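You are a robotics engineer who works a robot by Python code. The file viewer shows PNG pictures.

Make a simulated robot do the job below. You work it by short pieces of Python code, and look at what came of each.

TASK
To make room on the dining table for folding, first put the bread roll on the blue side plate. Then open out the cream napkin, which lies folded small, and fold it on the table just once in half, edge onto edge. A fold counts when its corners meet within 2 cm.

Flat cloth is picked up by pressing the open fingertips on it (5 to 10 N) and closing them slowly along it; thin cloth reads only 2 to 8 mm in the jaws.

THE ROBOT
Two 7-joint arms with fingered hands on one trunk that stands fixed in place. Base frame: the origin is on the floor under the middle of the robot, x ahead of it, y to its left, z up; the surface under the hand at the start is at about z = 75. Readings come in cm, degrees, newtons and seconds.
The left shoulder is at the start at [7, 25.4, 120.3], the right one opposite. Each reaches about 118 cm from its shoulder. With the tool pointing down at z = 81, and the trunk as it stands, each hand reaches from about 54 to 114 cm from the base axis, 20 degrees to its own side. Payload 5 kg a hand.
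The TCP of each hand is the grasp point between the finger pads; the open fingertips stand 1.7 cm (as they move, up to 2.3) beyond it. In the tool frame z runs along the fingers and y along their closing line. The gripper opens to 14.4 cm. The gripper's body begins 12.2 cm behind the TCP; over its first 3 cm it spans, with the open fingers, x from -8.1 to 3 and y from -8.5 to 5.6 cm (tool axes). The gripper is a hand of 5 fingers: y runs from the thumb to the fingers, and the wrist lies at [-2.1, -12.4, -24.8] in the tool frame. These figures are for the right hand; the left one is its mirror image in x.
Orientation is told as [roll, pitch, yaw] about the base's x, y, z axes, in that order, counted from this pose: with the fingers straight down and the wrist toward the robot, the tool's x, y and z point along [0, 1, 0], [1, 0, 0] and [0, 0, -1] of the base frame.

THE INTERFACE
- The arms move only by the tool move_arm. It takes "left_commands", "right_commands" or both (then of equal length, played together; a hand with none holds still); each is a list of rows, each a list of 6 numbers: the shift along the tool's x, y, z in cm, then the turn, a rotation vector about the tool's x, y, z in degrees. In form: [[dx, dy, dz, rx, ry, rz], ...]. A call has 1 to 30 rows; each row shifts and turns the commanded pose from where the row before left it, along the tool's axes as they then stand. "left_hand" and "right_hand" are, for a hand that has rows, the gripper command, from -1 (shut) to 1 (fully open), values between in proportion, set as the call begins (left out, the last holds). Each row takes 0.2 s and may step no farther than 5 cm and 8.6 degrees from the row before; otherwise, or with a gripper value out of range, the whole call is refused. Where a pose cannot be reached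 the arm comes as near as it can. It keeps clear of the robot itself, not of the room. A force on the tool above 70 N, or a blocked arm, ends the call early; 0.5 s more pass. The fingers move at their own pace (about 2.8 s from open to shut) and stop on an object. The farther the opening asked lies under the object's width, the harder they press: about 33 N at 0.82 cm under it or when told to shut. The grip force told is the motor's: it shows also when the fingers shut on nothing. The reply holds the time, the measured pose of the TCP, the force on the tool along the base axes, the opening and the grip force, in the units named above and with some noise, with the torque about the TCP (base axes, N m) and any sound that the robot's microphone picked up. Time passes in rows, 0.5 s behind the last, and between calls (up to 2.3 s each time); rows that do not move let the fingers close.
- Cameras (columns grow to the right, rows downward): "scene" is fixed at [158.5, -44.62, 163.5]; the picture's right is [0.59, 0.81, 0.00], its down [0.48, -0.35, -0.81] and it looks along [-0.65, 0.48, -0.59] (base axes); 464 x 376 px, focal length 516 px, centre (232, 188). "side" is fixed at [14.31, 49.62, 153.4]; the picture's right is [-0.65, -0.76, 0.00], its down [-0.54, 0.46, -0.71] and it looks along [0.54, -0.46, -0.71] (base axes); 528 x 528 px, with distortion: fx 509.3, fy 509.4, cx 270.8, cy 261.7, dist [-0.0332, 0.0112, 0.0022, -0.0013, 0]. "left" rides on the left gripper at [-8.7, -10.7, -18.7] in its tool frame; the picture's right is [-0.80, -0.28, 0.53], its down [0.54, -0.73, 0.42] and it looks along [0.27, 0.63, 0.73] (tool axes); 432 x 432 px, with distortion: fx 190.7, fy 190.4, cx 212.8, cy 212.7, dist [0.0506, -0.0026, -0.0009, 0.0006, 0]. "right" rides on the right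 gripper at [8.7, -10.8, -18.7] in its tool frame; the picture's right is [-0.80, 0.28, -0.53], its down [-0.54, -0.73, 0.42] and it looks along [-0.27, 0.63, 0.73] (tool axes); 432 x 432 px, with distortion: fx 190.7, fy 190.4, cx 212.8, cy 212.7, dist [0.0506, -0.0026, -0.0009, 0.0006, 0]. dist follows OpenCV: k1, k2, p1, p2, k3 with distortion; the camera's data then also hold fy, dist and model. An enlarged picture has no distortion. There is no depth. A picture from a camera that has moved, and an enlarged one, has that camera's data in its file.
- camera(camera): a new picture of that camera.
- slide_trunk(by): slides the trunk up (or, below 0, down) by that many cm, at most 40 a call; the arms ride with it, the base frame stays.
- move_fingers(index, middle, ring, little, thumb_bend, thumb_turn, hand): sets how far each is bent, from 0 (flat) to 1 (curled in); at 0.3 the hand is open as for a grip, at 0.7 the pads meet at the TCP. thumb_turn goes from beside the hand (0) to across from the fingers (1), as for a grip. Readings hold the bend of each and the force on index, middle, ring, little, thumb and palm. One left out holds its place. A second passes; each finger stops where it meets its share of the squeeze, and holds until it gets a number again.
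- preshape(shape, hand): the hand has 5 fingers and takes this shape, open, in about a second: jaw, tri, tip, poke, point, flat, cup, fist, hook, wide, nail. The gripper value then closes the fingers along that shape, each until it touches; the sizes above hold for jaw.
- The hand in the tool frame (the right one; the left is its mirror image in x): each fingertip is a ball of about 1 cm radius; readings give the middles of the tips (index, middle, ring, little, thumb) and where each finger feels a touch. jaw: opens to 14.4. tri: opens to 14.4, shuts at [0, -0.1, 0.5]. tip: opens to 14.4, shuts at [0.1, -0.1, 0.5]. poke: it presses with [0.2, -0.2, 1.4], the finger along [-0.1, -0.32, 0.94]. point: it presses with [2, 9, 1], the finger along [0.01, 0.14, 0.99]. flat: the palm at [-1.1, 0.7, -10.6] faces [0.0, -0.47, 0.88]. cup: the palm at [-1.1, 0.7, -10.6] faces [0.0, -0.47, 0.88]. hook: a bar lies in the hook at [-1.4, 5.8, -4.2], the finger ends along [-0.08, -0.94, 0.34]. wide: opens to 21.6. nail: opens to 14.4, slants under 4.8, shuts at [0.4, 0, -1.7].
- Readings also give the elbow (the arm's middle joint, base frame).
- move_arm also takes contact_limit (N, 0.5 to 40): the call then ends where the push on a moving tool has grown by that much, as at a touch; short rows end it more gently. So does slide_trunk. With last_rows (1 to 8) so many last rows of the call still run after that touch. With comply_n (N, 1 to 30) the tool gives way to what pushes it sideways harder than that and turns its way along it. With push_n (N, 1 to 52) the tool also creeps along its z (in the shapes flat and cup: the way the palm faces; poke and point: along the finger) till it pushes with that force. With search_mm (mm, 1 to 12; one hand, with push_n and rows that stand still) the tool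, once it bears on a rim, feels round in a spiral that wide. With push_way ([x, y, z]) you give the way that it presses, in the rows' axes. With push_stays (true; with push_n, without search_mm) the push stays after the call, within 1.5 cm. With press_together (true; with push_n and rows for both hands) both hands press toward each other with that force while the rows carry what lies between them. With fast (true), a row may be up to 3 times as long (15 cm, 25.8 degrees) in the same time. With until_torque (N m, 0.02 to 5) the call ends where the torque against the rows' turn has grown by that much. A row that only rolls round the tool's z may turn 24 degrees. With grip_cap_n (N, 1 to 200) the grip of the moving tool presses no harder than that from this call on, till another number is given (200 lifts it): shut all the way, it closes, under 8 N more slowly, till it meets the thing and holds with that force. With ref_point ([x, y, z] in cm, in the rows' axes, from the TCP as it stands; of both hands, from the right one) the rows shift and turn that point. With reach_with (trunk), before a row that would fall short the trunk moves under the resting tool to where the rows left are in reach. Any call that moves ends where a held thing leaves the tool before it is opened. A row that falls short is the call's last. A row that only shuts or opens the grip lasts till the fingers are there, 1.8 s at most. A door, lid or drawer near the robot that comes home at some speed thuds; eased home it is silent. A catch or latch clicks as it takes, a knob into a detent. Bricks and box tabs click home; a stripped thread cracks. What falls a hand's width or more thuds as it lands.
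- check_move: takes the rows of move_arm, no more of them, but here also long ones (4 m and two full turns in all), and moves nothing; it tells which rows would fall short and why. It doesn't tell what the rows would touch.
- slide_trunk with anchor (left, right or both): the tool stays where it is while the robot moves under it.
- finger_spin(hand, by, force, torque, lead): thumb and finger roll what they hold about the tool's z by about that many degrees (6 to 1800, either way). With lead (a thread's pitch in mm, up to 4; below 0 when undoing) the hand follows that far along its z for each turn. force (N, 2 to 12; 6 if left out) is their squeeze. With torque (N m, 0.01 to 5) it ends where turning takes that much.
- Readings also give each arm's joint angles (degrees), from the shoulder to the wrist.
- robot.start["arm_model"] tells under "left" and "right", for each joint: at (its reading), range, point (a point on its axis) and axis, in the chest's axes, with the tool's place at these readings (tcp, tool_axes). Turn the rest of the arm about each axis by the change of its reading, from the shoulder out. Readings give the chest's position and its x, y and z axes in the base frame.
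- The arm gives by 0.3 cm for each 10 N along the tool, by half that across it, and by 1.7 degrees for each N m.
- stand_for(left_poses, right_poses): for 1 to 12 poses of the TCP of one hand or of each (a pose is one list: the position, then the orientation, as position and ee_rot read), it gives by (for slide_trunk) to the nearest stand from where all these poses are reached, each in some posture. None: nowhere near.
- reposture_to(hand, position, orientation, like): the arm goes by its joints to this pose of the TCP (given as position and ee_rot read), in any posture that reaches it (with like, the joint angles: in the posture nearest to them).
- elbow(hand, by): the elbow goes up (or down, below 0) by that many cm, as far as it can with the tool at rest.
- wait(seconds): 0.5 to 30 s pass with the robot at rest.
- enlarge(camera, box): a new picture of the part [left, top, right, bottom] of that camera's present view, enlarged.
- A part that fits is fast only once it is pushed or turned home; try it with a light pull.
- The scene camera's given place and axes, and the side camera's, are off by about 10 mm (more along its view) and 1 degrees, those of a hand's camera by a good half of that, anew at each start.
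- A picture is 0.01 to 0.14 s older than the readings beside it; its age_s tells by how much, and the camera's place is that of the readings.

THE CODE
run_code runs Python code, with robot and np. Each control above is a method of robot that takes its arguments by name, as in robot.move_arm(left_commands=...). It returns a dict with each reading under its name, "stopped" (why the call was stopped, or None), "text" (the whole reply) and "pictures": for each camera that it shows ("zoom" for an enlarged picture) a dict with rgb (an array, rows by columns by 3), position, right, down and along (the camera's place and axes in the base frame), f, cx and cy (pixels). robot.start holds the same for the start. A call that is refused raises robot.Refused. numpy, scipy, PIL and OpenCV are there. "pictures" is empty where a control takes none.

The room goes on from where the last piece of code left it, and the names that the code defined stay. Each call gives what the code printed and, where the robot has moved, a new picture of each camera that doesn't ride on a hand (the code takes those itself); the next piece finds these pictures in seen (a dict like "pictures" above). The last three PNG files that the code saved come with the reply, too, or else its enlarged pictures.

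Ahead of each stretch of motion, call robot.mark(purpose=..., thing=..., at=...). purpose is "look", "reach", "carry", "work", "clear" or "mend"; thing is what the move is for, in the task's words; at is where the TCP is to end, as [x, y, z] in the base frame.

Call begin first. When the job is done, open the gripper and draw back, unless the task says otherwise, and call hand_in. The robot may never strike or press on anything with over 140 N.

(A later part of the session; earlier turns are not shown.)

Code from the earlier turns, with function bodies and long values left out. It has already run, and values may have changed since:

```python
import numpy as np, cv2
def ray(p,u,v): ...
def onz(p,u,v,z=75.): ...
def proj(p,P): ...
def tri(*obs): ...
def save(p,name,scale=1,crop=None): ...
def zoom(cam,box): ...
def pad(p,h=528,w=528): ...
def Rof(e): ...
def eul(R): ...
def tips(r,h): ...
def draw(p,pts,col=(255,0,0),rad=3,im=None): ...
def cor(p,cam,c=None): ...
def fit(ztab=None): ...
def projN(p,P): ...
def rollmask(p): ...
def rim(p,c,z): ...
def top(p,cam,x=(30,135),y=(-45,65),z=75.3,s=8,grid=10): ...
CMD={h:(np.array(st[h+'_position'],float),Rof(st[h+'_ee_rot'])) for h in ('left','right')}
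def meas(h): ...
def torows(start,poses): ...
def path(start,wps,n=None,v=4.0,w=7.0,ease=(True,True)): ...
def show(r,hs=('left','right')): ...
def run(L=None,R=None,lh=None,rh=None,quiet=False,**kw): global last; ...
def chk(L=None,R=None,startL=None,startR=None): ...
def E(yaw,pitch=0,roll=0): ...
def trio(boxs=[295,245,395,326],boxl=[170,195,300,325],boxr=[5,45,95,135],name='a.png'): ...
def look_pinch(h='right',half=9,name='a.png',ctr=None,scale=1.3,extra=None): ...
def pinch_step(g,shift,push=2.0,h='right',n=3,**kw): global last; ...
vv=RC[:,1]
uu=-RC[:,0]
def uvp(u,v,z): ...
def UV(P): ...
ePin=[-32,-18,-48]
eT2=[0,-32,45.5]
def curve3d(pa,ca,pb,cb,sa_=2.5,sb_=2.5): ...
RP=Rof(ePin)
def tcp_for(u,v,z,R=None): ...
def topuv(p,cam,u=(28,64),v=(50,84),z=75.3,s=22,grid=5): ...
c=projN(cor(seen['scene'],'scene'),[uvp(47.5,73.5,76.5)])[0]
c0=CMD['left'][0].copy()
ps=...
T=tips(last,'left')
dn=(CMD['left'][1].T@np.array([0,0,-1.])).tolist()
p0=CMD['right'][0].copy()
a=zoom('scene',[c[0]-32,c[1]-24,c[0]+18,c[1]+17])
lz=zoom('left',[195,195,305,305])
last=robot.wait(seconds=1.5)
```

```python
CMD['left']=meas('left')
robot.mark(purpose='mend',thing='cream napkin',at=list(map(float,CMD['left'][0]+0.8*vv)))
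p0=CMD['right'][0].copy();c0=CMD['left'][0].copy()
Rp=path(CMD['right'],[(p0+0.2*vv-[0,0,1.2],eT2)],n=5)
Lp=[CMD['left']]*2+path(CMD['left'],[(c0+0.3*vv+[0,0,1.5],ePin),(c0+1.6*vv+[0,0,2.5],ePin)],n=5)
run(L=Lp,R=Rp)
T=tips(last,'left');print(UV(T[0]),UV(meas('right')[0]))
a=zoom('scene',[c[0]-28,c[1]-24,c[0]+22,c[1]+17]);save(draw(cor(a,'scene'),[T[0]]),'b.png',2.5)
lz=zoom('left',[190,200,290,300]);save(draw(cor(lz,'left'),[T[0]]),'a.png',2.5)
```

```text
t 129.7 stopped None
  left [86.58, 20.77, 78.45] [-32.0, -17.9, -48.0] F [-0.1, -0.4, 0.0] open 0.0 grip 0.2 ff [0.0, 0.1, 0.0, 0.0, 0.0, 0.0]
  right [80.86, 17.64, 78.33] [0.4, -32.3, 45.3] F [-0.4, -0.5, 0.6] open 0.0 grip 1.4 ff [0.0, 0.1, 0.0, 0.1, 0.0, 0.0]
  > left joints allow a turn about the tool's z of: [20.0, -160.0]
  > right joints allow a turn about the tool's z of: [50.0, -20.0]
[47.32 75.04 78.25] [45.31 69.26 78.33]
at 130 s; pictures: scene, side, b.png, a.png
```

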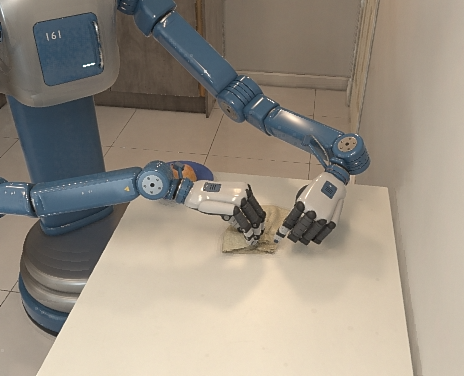

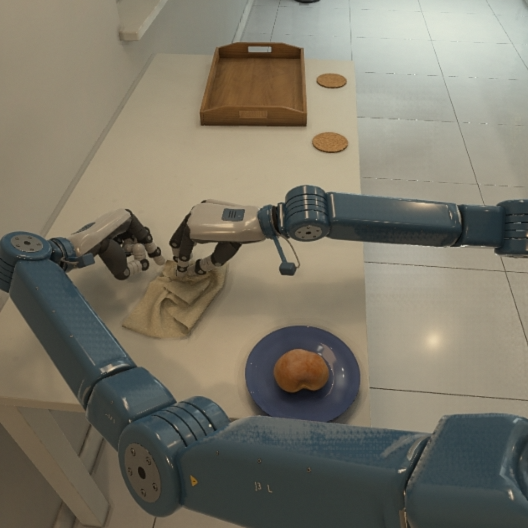

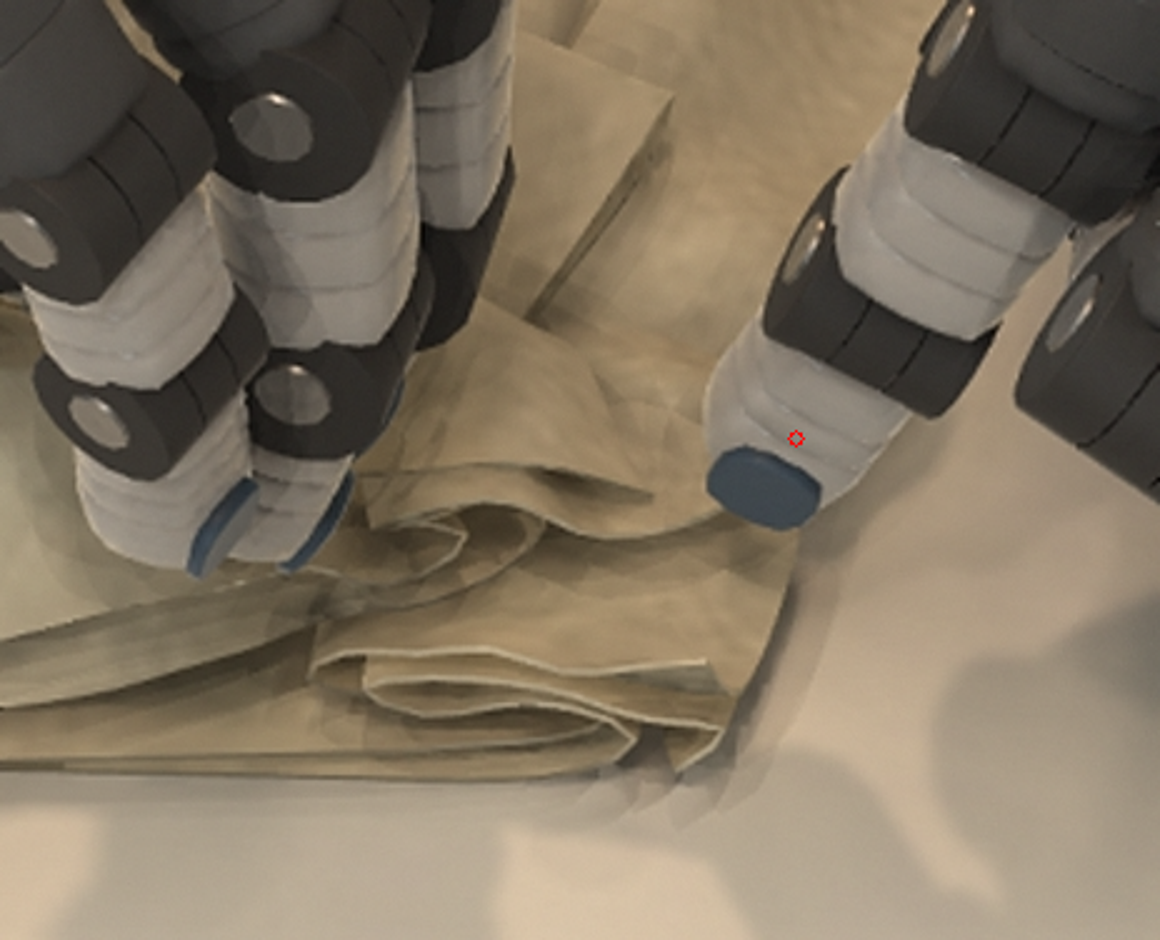

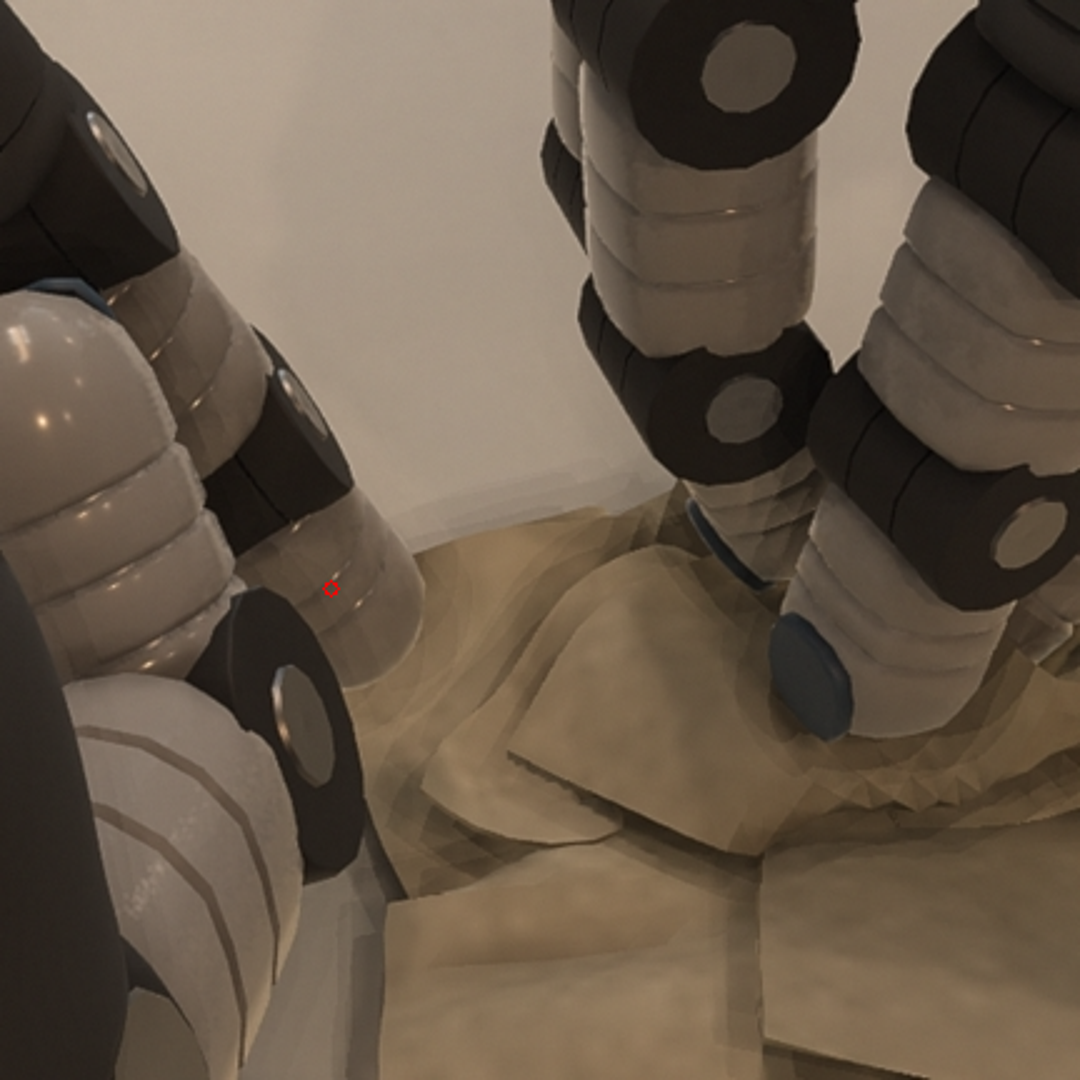

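```python
sa=cor(a,'scene');la=cor(lz,'left')
X1,e=tri((sa,652/2.5,495/2.5),(la,508/2.5,755/2.5));print('L1c',UV(X1),e)
print(curve3d(sa,[(545,515),(580,533),(620,541),(680,532),(720,515)],la,[(600,570),(545,625),(505,690),(455,735),(422,790)]))
for z in (75.8,76.2,76.6):
    print(z,[UV(onz(la,q[0]/2.5,q[1]/2.5,z))[:2] for q in [(422,790),(480,830),(550,843),(620,822),(455,735),(508,755),(620,812)]])
print([ (projN(sa,[onz(la,422/2.5,790/2.5,z)])[0]*2.5).round() for z in (75.8,76.2,76.6)])
```

```text
L1c [46.14 73.5  76.14] [0.04, 0.04]
[[47.31 72.38 76.75  0.  ]
 [47.21 72.76 76.45  0.  ]
 [46.99 73.18 76.2   0.01]
 [46.69 73.82 76.16  0.  ]
 [46.38 74.22 76.19  0.  ]]
75.8 [array([46.33, 74.51]), array([45.58, 74.13]), array([45.12, 73.51]), array([45.08, 72.69]), array([46.92, 73.87]), array([46.41, 73.43]), array([45.2 , 72.63])]
76.2 [array([46.02, 74.62]), array([45.27, 74.24]), array([44.83, 73.63]), array([44.79, 72.83]), array([46.58, 73.99]), array([46.09, 73.56]), array([44.91, 72.77])]
76.6 [array([45.7 , 74.72]), array([44.97, 74.35]), array([44.54, 73.75]), array([44.5 , 72.97]), array([46.25, 74.1 ]), array([45.77, 73.68]), array([44.61, 72.91])]
[array([745., 541.]), array([759., 496.]), array([772., 450.])]
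at 130 s; pictures: none, as the robot has not moved
```

```python
tu,tv=45.5,74.55
cur=UV(T[0]);du,dv=tu-cur[0],tv-cur[1]
robot.mark(purpose='work',thing='cream napkin',at=list(map(float,tcp_for(tu,tv,76.25))))
c0=CMD['left'][0].copy()
ps=[(c0+f*(dv*vv+du*uu)-[0,0,dz],RP) for f,dz in ((.3,.0),(.7,.15),(.95,.45),(1,.85),(1,1.2),(1,1.5),(1,1.75),(1,2.0),(1,2.2),(1,2.4),(1,2.6))]
out=run(L=ps,contact_limit=6)
T=tips(last,'left');print(UV(T[0]),last['left_fingertips'][0],last['right_ft_force'])
a=zoom('scene',[c[0]-28,c[1]-24,c[0]+22,c[1]+17]);save(draw(cor(a,'scene'),[T[0]]),'b.png',2.5)
lz=zoom('left',[190,200,290,300]);save(draw(cor(lz,'left'),[T[0]]),'a.png',2.5)
```

```text
t 132.7 stopped stopped in row 11 (left hand): the force on the tool changed by as much as was asked; the commanded pose now lies on the row's line, as far along as the tool got
  left [84.98, 21.67, 76.32] [-32.0, -17.9, -48.0] F [-0.9, 0.3, 2.2] open 0.0 grip 0.0 ff [0.0, 0.0, 0.1, 0.0, 0.1, 0.0]
  > left joints allow a turn about the tool's z of: [20.0, -170.0]
  > stopped in row 11 (left hand): the force on the tool changed by as much as was asked; the commanded pose now lies on the row's line, as far along as the tool got
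[45.42 74.48 76.14] [-0.36, -0.03, 0.44] [0.5, 0.2, 0.1]
at 133 s; pictures: scene, side, b.png, a.png
```

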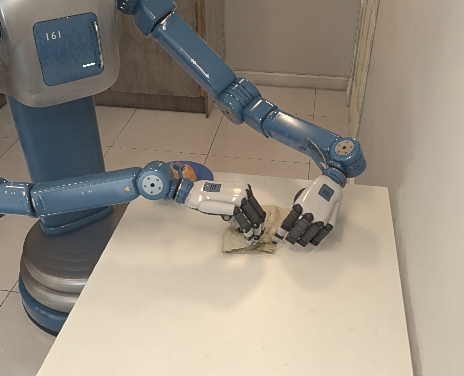

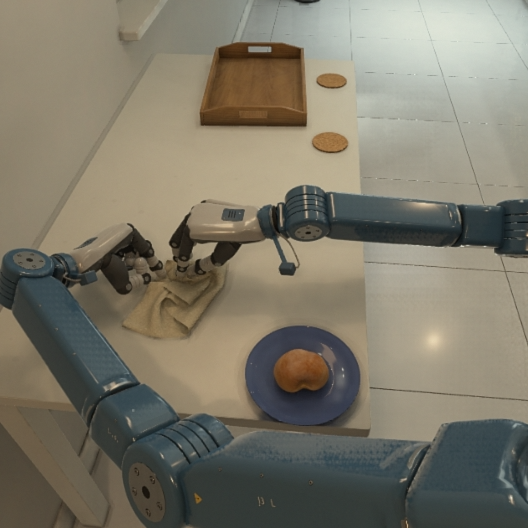

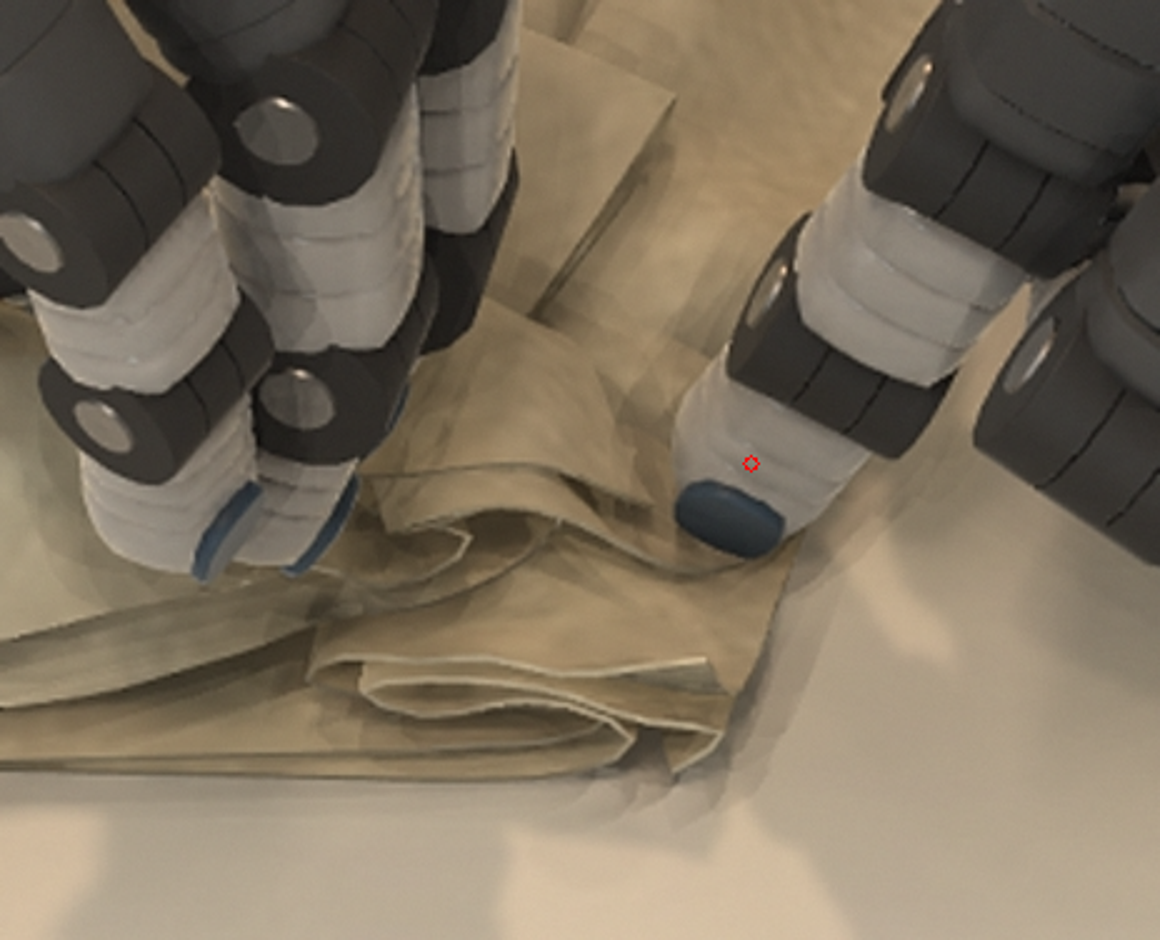

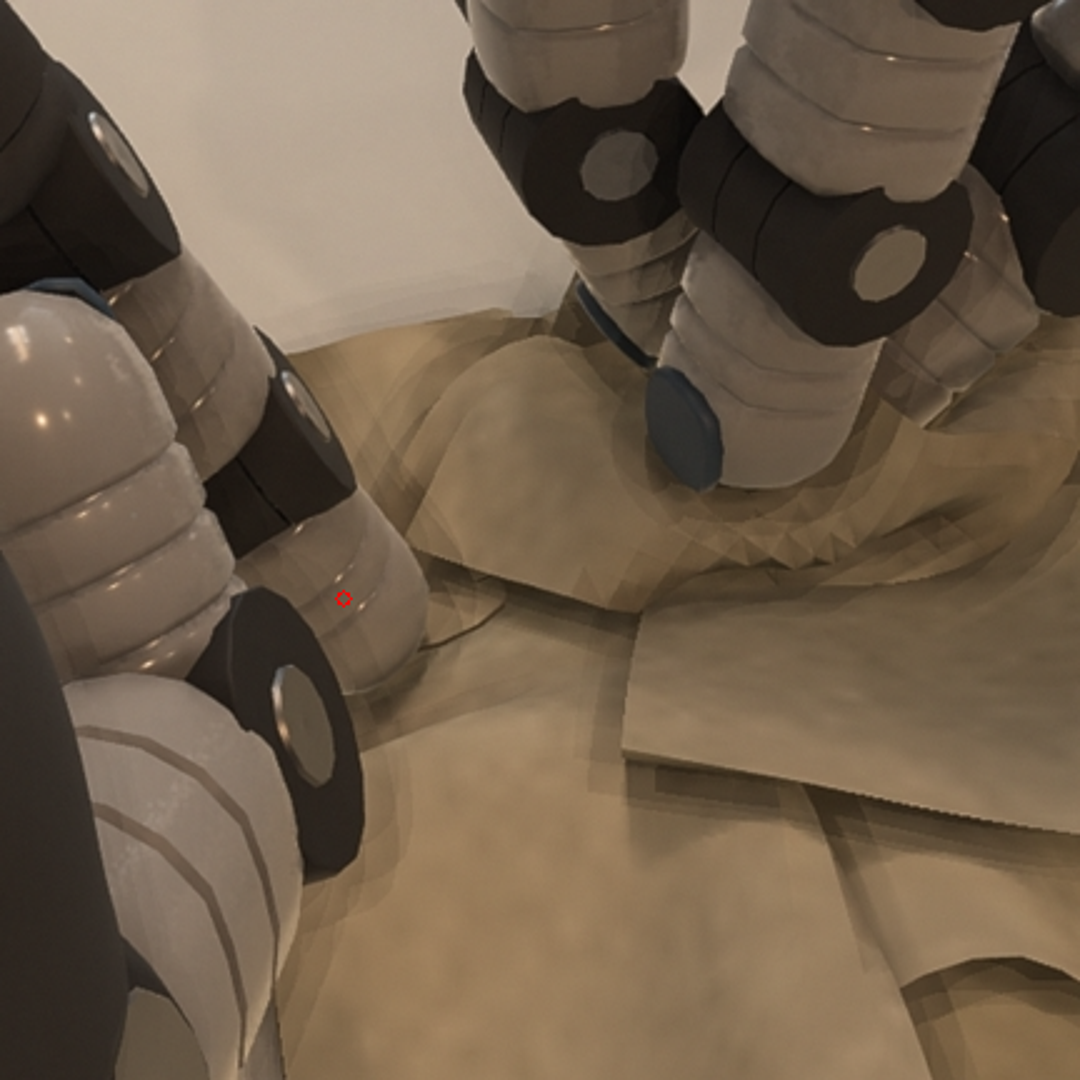

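```python
dn=(CMD['left'][1].T@np.array([0,0,-1.])).tolist()
last=robot.move_arm(left_commands=[[0,0,0,0,0,0]]*5,push_n=8,push_way=dn,push_stays=True);show(last,['left']);CMD['left']=meas('left')
print(last['left_mean force'],UV(tips(last,'left')[0]))
p0=CMD['right'][0].copy()
robot.mark(purpose='work',thing='cream napkin',at=list(map(float,p0-2.0*vv+[0,0,2.6])))
run(R=path(CMD['right'],[(p0-2.0*vv+[0,0,2.6],eT2)],n=10),grip_cap_n=1.0)
show(last,['left'])
a=zoom('scene',[c[0]-35,c[1]-28,c[0]+15,c[1]+13]);save(a,'b.png',2.5)
lz=zoom('left',[200,175,330,305]);save(lz,'a.png',2.5)
```

```text
t 134.3 stopped None
  left [85.12, 21.67, 76.23] [-31.9, -18.1, -48.0] F [0.7, -1.3, 6.3] open 0.0 grip 0.0 ff [5.9, 0.1, 0.1, 0.0, 0.0, 0.1]
  > left joints allow a turn about the tool's z of: [20.0, -170.0]
[0.52, -0.82, 6.12] [44.96 74.76 76.15]
t 136.9 stopped None
  right [79.45, 16.13, 80.98] [0.4, -32.3, 45.3] F [-0.3, 0.2, 0.7] open 0.0 grip 1.3 ff [0.1, 0.1, 0.1, 0.0, 0.0, 0.1]
  > right joints allow a turn about the tool's z of: [50.0, -20.0]
t 136.9 stopped None
  left [84.99, 21.95, 76.14] [-31.9, -18.0, -48.0] F [-2.4, 1.9, 7.8] open 0.0 grip 0.1 ff [6.3, 0.1, 0.0, 0.1, 0.1, 0.0]
  > right joints allow a turn about the tool's z of: [50.0, -20.0]
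at 137 s; pictures: scene, side, b.png, a.png
```

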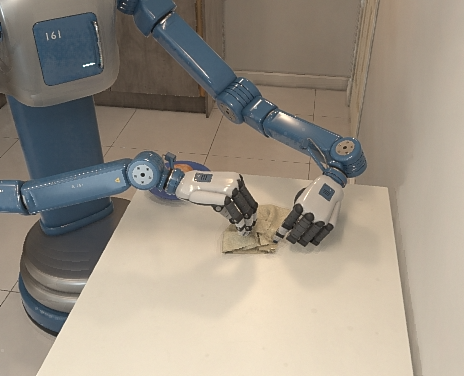

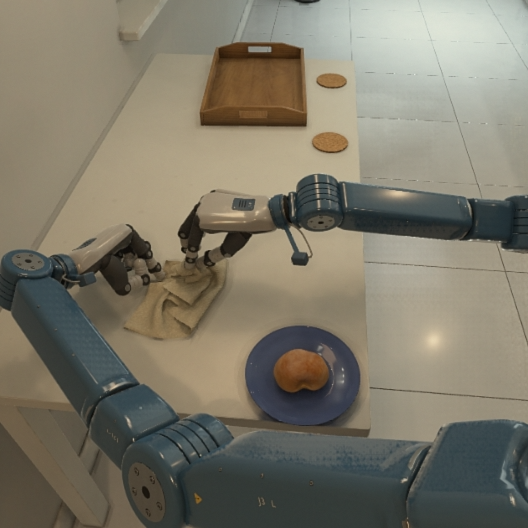

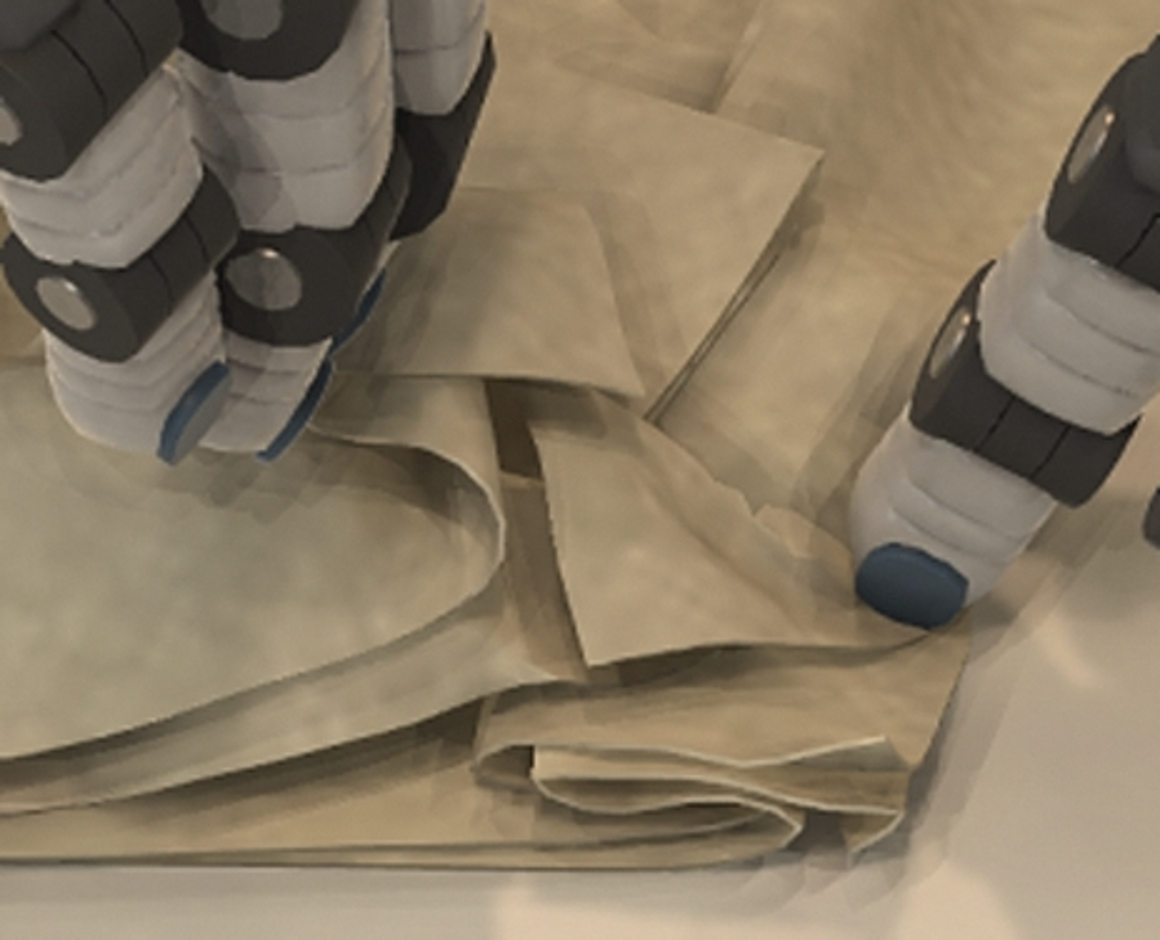

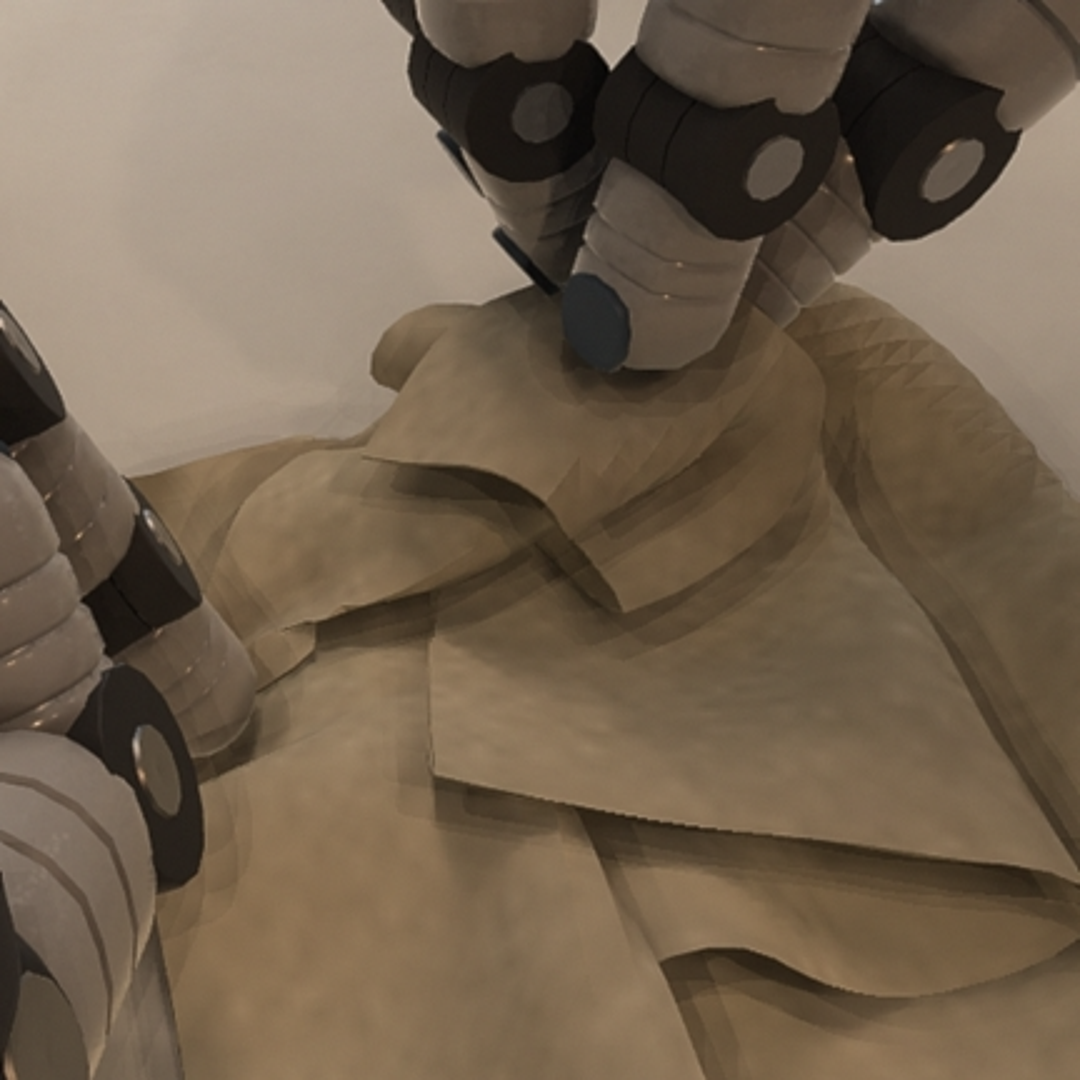

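```python
CMD['left']=meas('left')
robot.mark(purpose='work',thing='cream napkin',at=[85,4,124])
chk(R=[([80,14,95],[0,-36,42]),([83,8,112],[0,-45,30]),([85,4,124],[0,-50,20])])
c0=CMD['left'][0].copy()
Lp=path(CMD['left'],[(c0+1.5*vv+[0,0,3.5],ePin),([80,34,88],[-15,-20,-45]),([73,41,91],[0,-25,-40])],n=12)
Rp=[CMD['right']]*2+path(CMD['right'],[([79.6,15.5,87],eT2),([80.5,13,97],[0,-37,41])],n=10,ease=(True,True))
run(L=Lp,R=Rp,grip_cap_n=7.5)
o=look_pinch(half=14,ctr=np.array(last['right_position'])-[0,0,8],scale=1.25)
```

```text
every row is in reach
right fingertips at the last pose, as now bent (base frame): [[85.6, 4.7, 124.2], [86.3, 2.2, 124.0], [86.6, -0.1, 124.3], [86.3, -2.6, 125.6], [84.8, 3.2, 123.0]]
t 140.3 stopped None
  left [72.93, 40.66, 90.7] [-0.1, -24.7, -39.6] F [-0.3, -0.4, 0.0] open 0.0 grip 0.1 ff [0.0, 0.1, 0.0, 0.1, 0.0, 0.1]
  right [80.57, 12.53, 97.2] [0.3, -37.0, 40.9] F [0.7, 0.5, -0.1] open 0.0 grip 7.9 ff [0.0, 0.0, 0.0, 0.0, 0.0, 0.0]
  > left joints allow a turn about the tool's z of: [160.0, -110.0]
  > right joints allow a turn about the tool's z of: [80.0, -210.0]
at 141 s; pictures: scene, side, a.png
```

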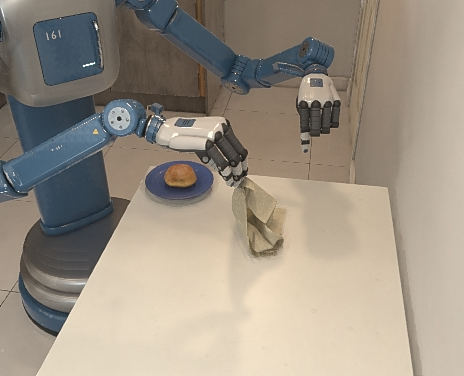

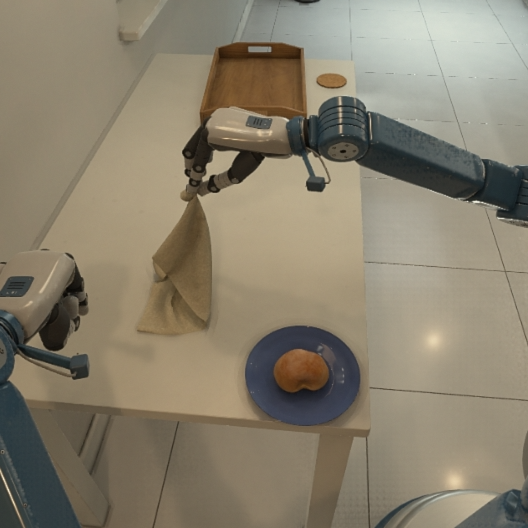

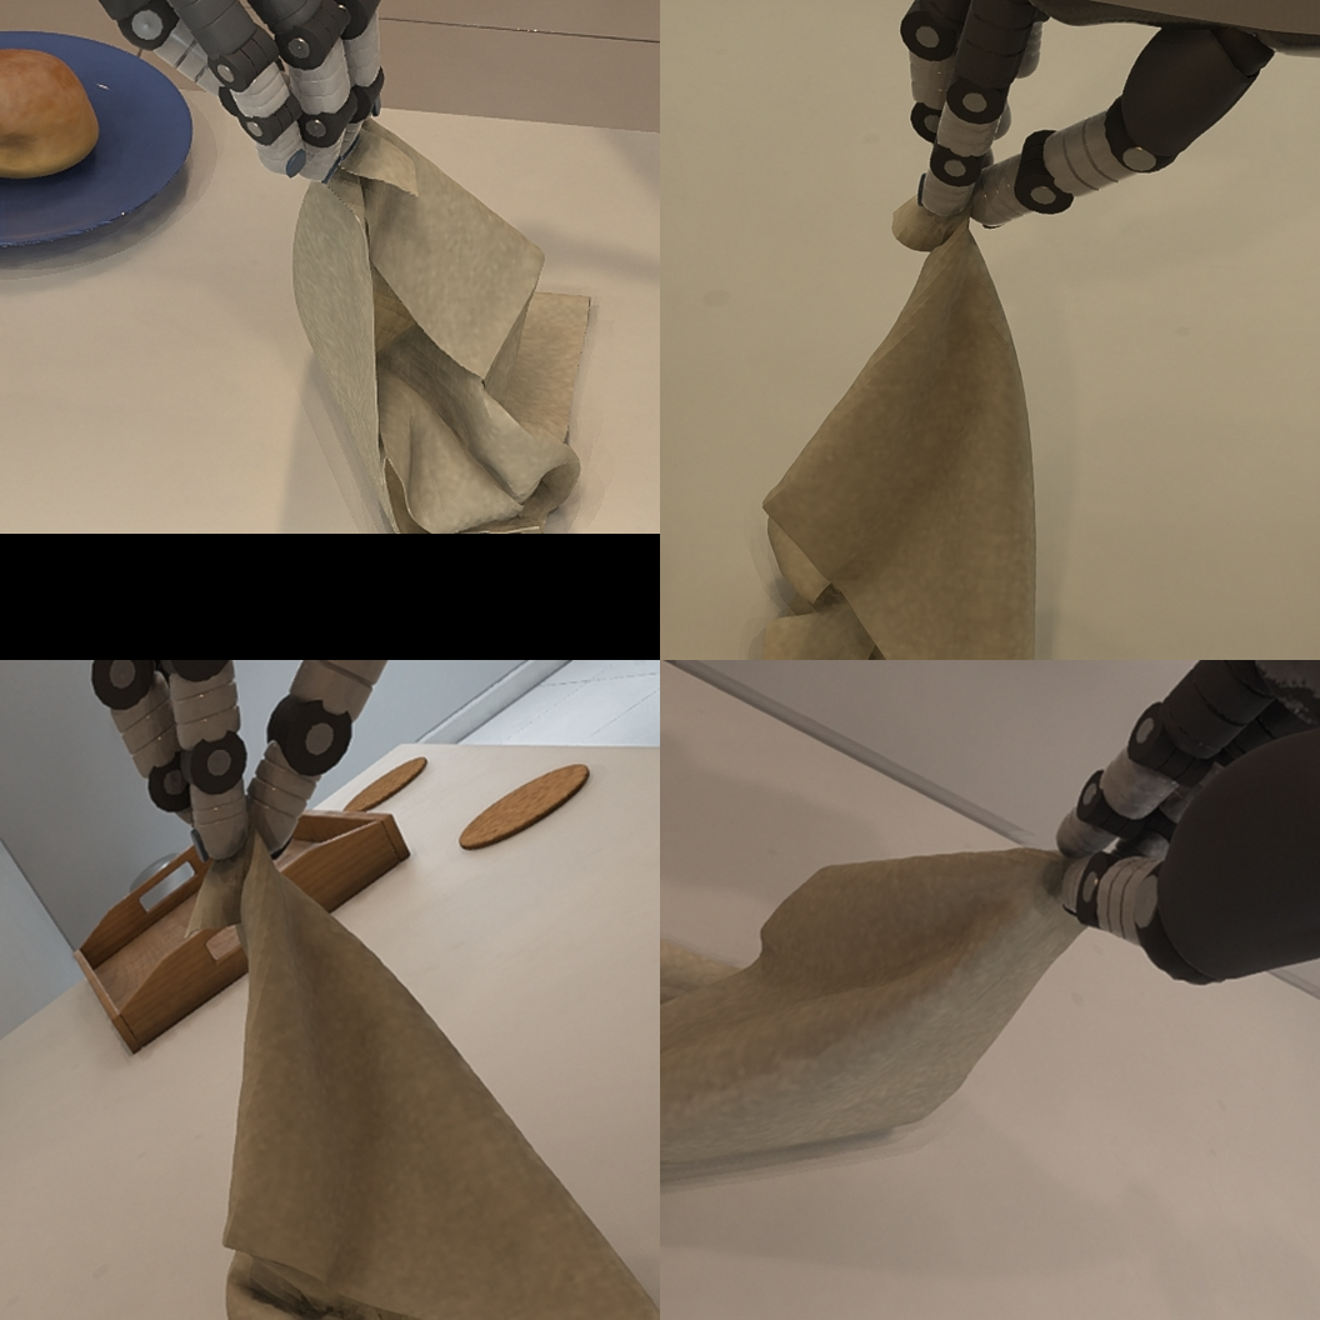

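```python
robot.mark(purpose='work',thing='cream napkin',at=[85,7,129])
wp=[([82.5,10,113],[0,-45,31]),([85,7,129],[0,-52,20])]
chk(R=wp)
run(R=path(CMD['right'],wp,v=3.0))
last=robot.wait(seconds=1.0)
a=zoom('scene',[150,40,390,290]);dz=zoom('side',[60,40,320,300])
save(a,'a.png',2.4);save(dz,'b.png',2)
pl=robot.camera(camera='left')['pictures']['left'];pr=robot.camera(camera='right')['pictures']['right'];save(np.hstack([pl['rgb'],pr['rgb']]),'c.png',1.8)
```

```text
every row is in reach
right fingertips at the last pose, as now bent (base frame): [[85.5, 7.6, 129.2], [86.1, 5.3, 129.1], [86.6, 2.9, 129.3], [86.2, 0.4, 130.6], [84.9, 6.2, 128.0]]
t 143.7 stopped None
  right [85.13, 6.47, 129.28] [0.6, -52.0, 19.5] F [0.2, 0.0, -0.8] open 0.0 grip 7.7 ff [0.0, 0.0, 0.0, 0.0, 0.1, 0.1]
  > right joints allow a turn about the tool's z of: [90.0, -220.0]
at 146 s; pictures: scene, side, a.png, b.png, c.png
```

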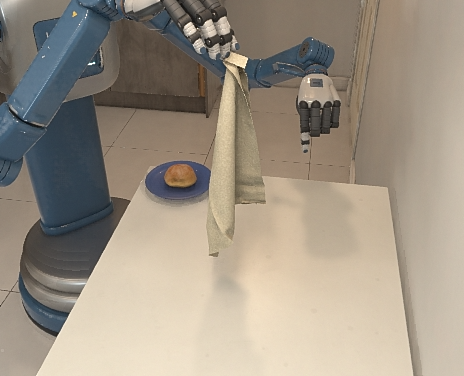

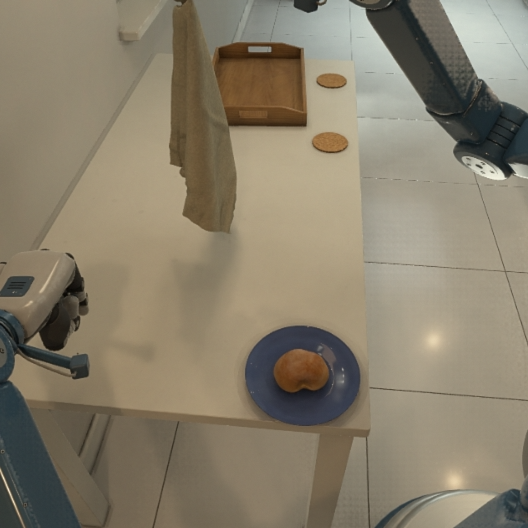

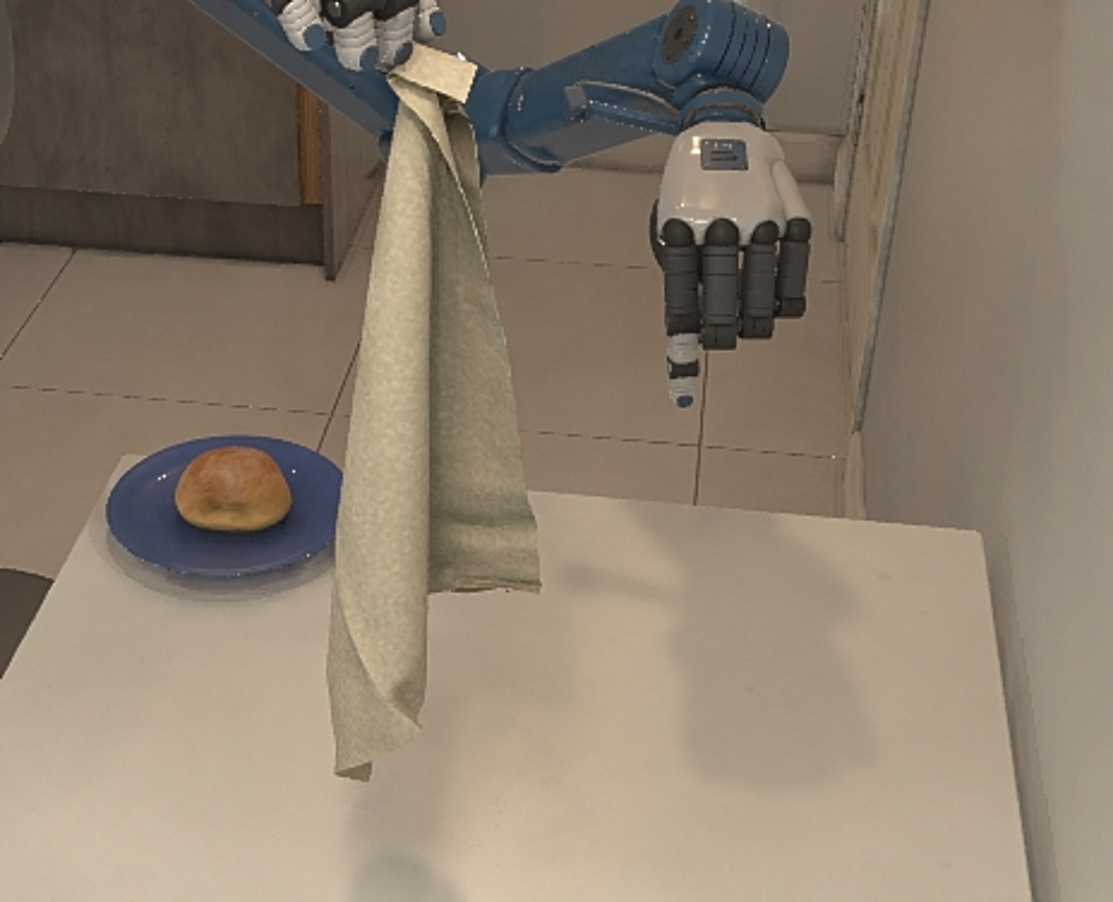

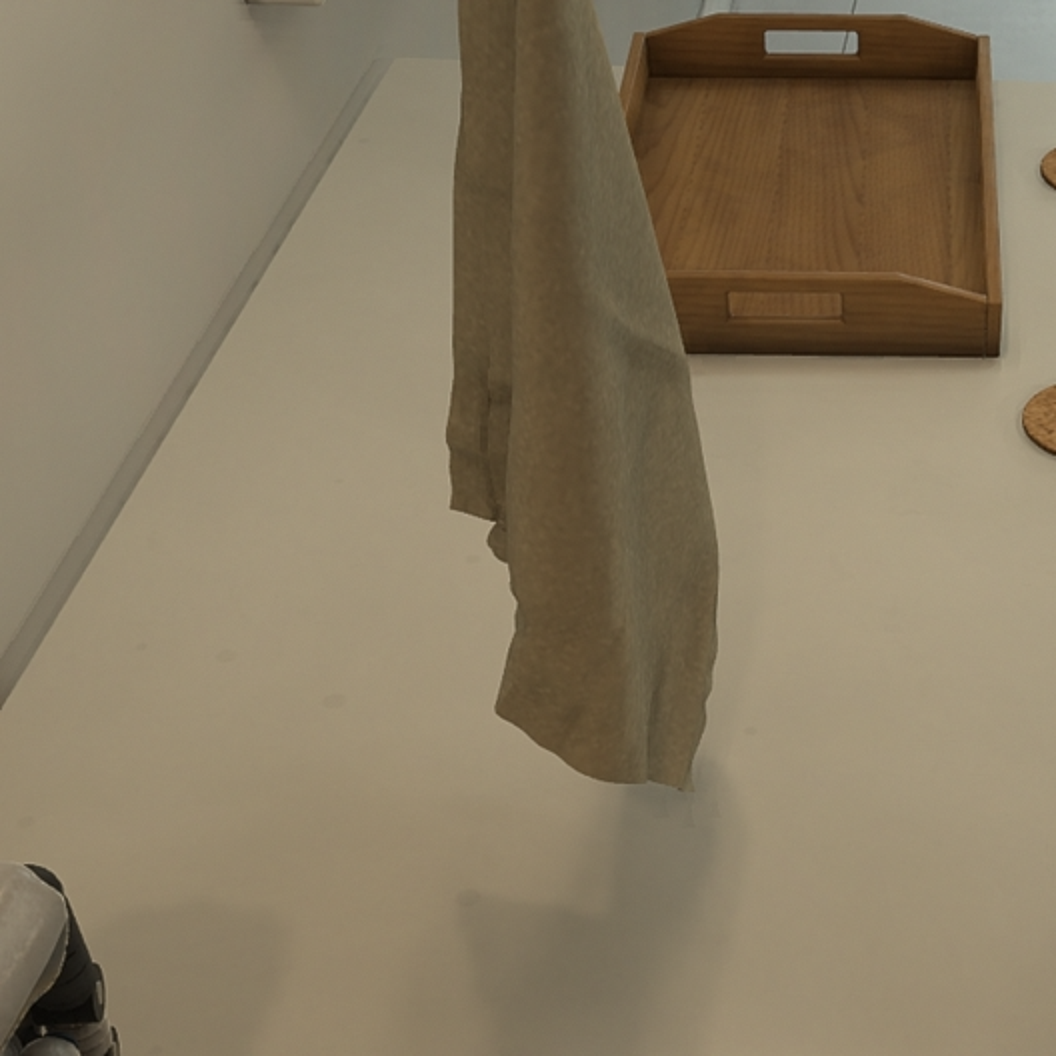

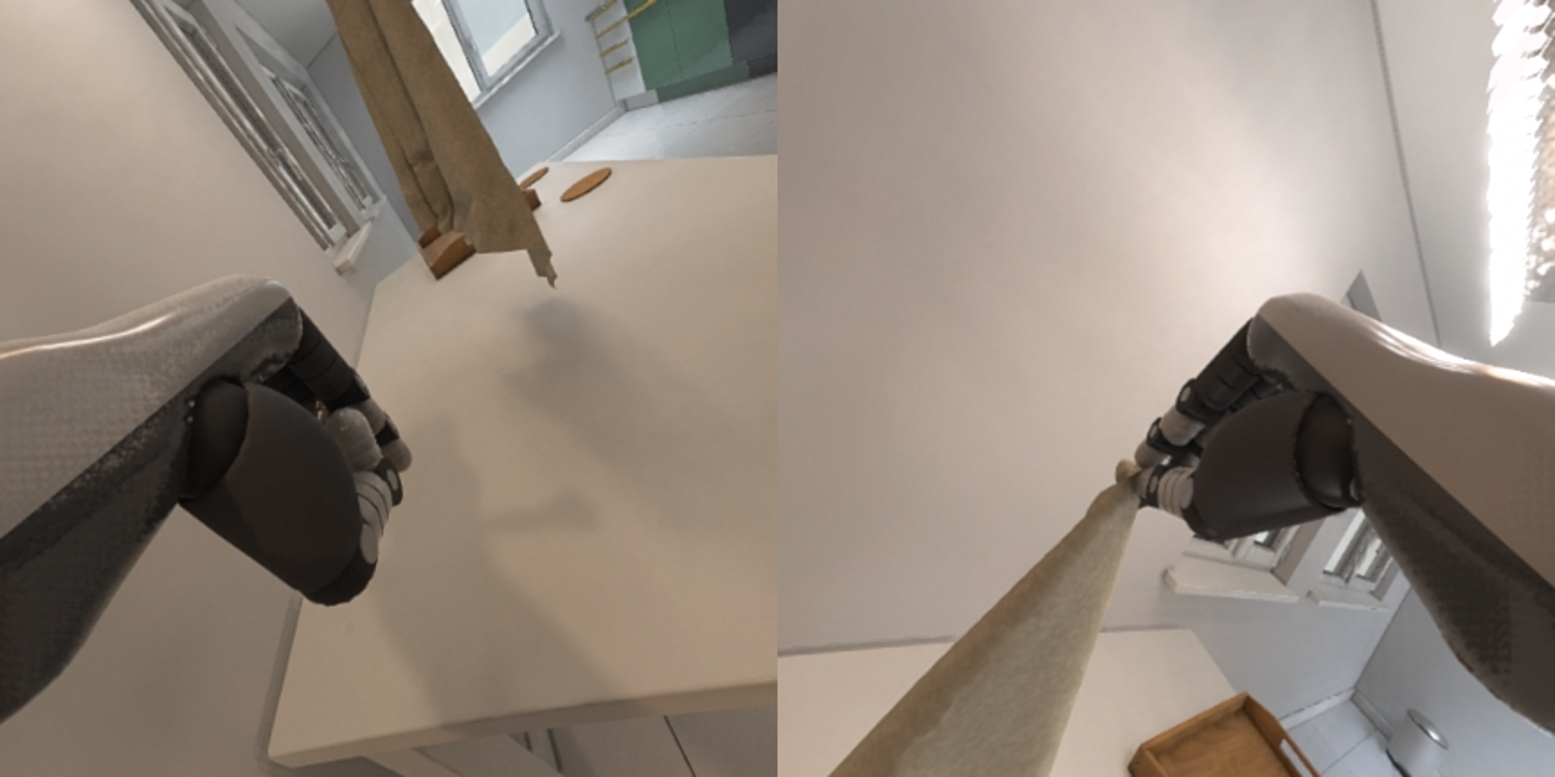

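```python
a=zoom('scene',[215,165,285,222]);lz=zoom('left',[205,65,295,155]);dz=zoom('side',[150,120,230,200])
save(a,'a.png',2.5);save(lz,'b.png',2.5)
a2=zoom('scene',[195,45,295,126]);save(np.hstack([pad(a2,528,464),dz['rgb']]),'c.png',1.7)
```

```text
at 149 s; pictures: a.png, b.png, c.png
```

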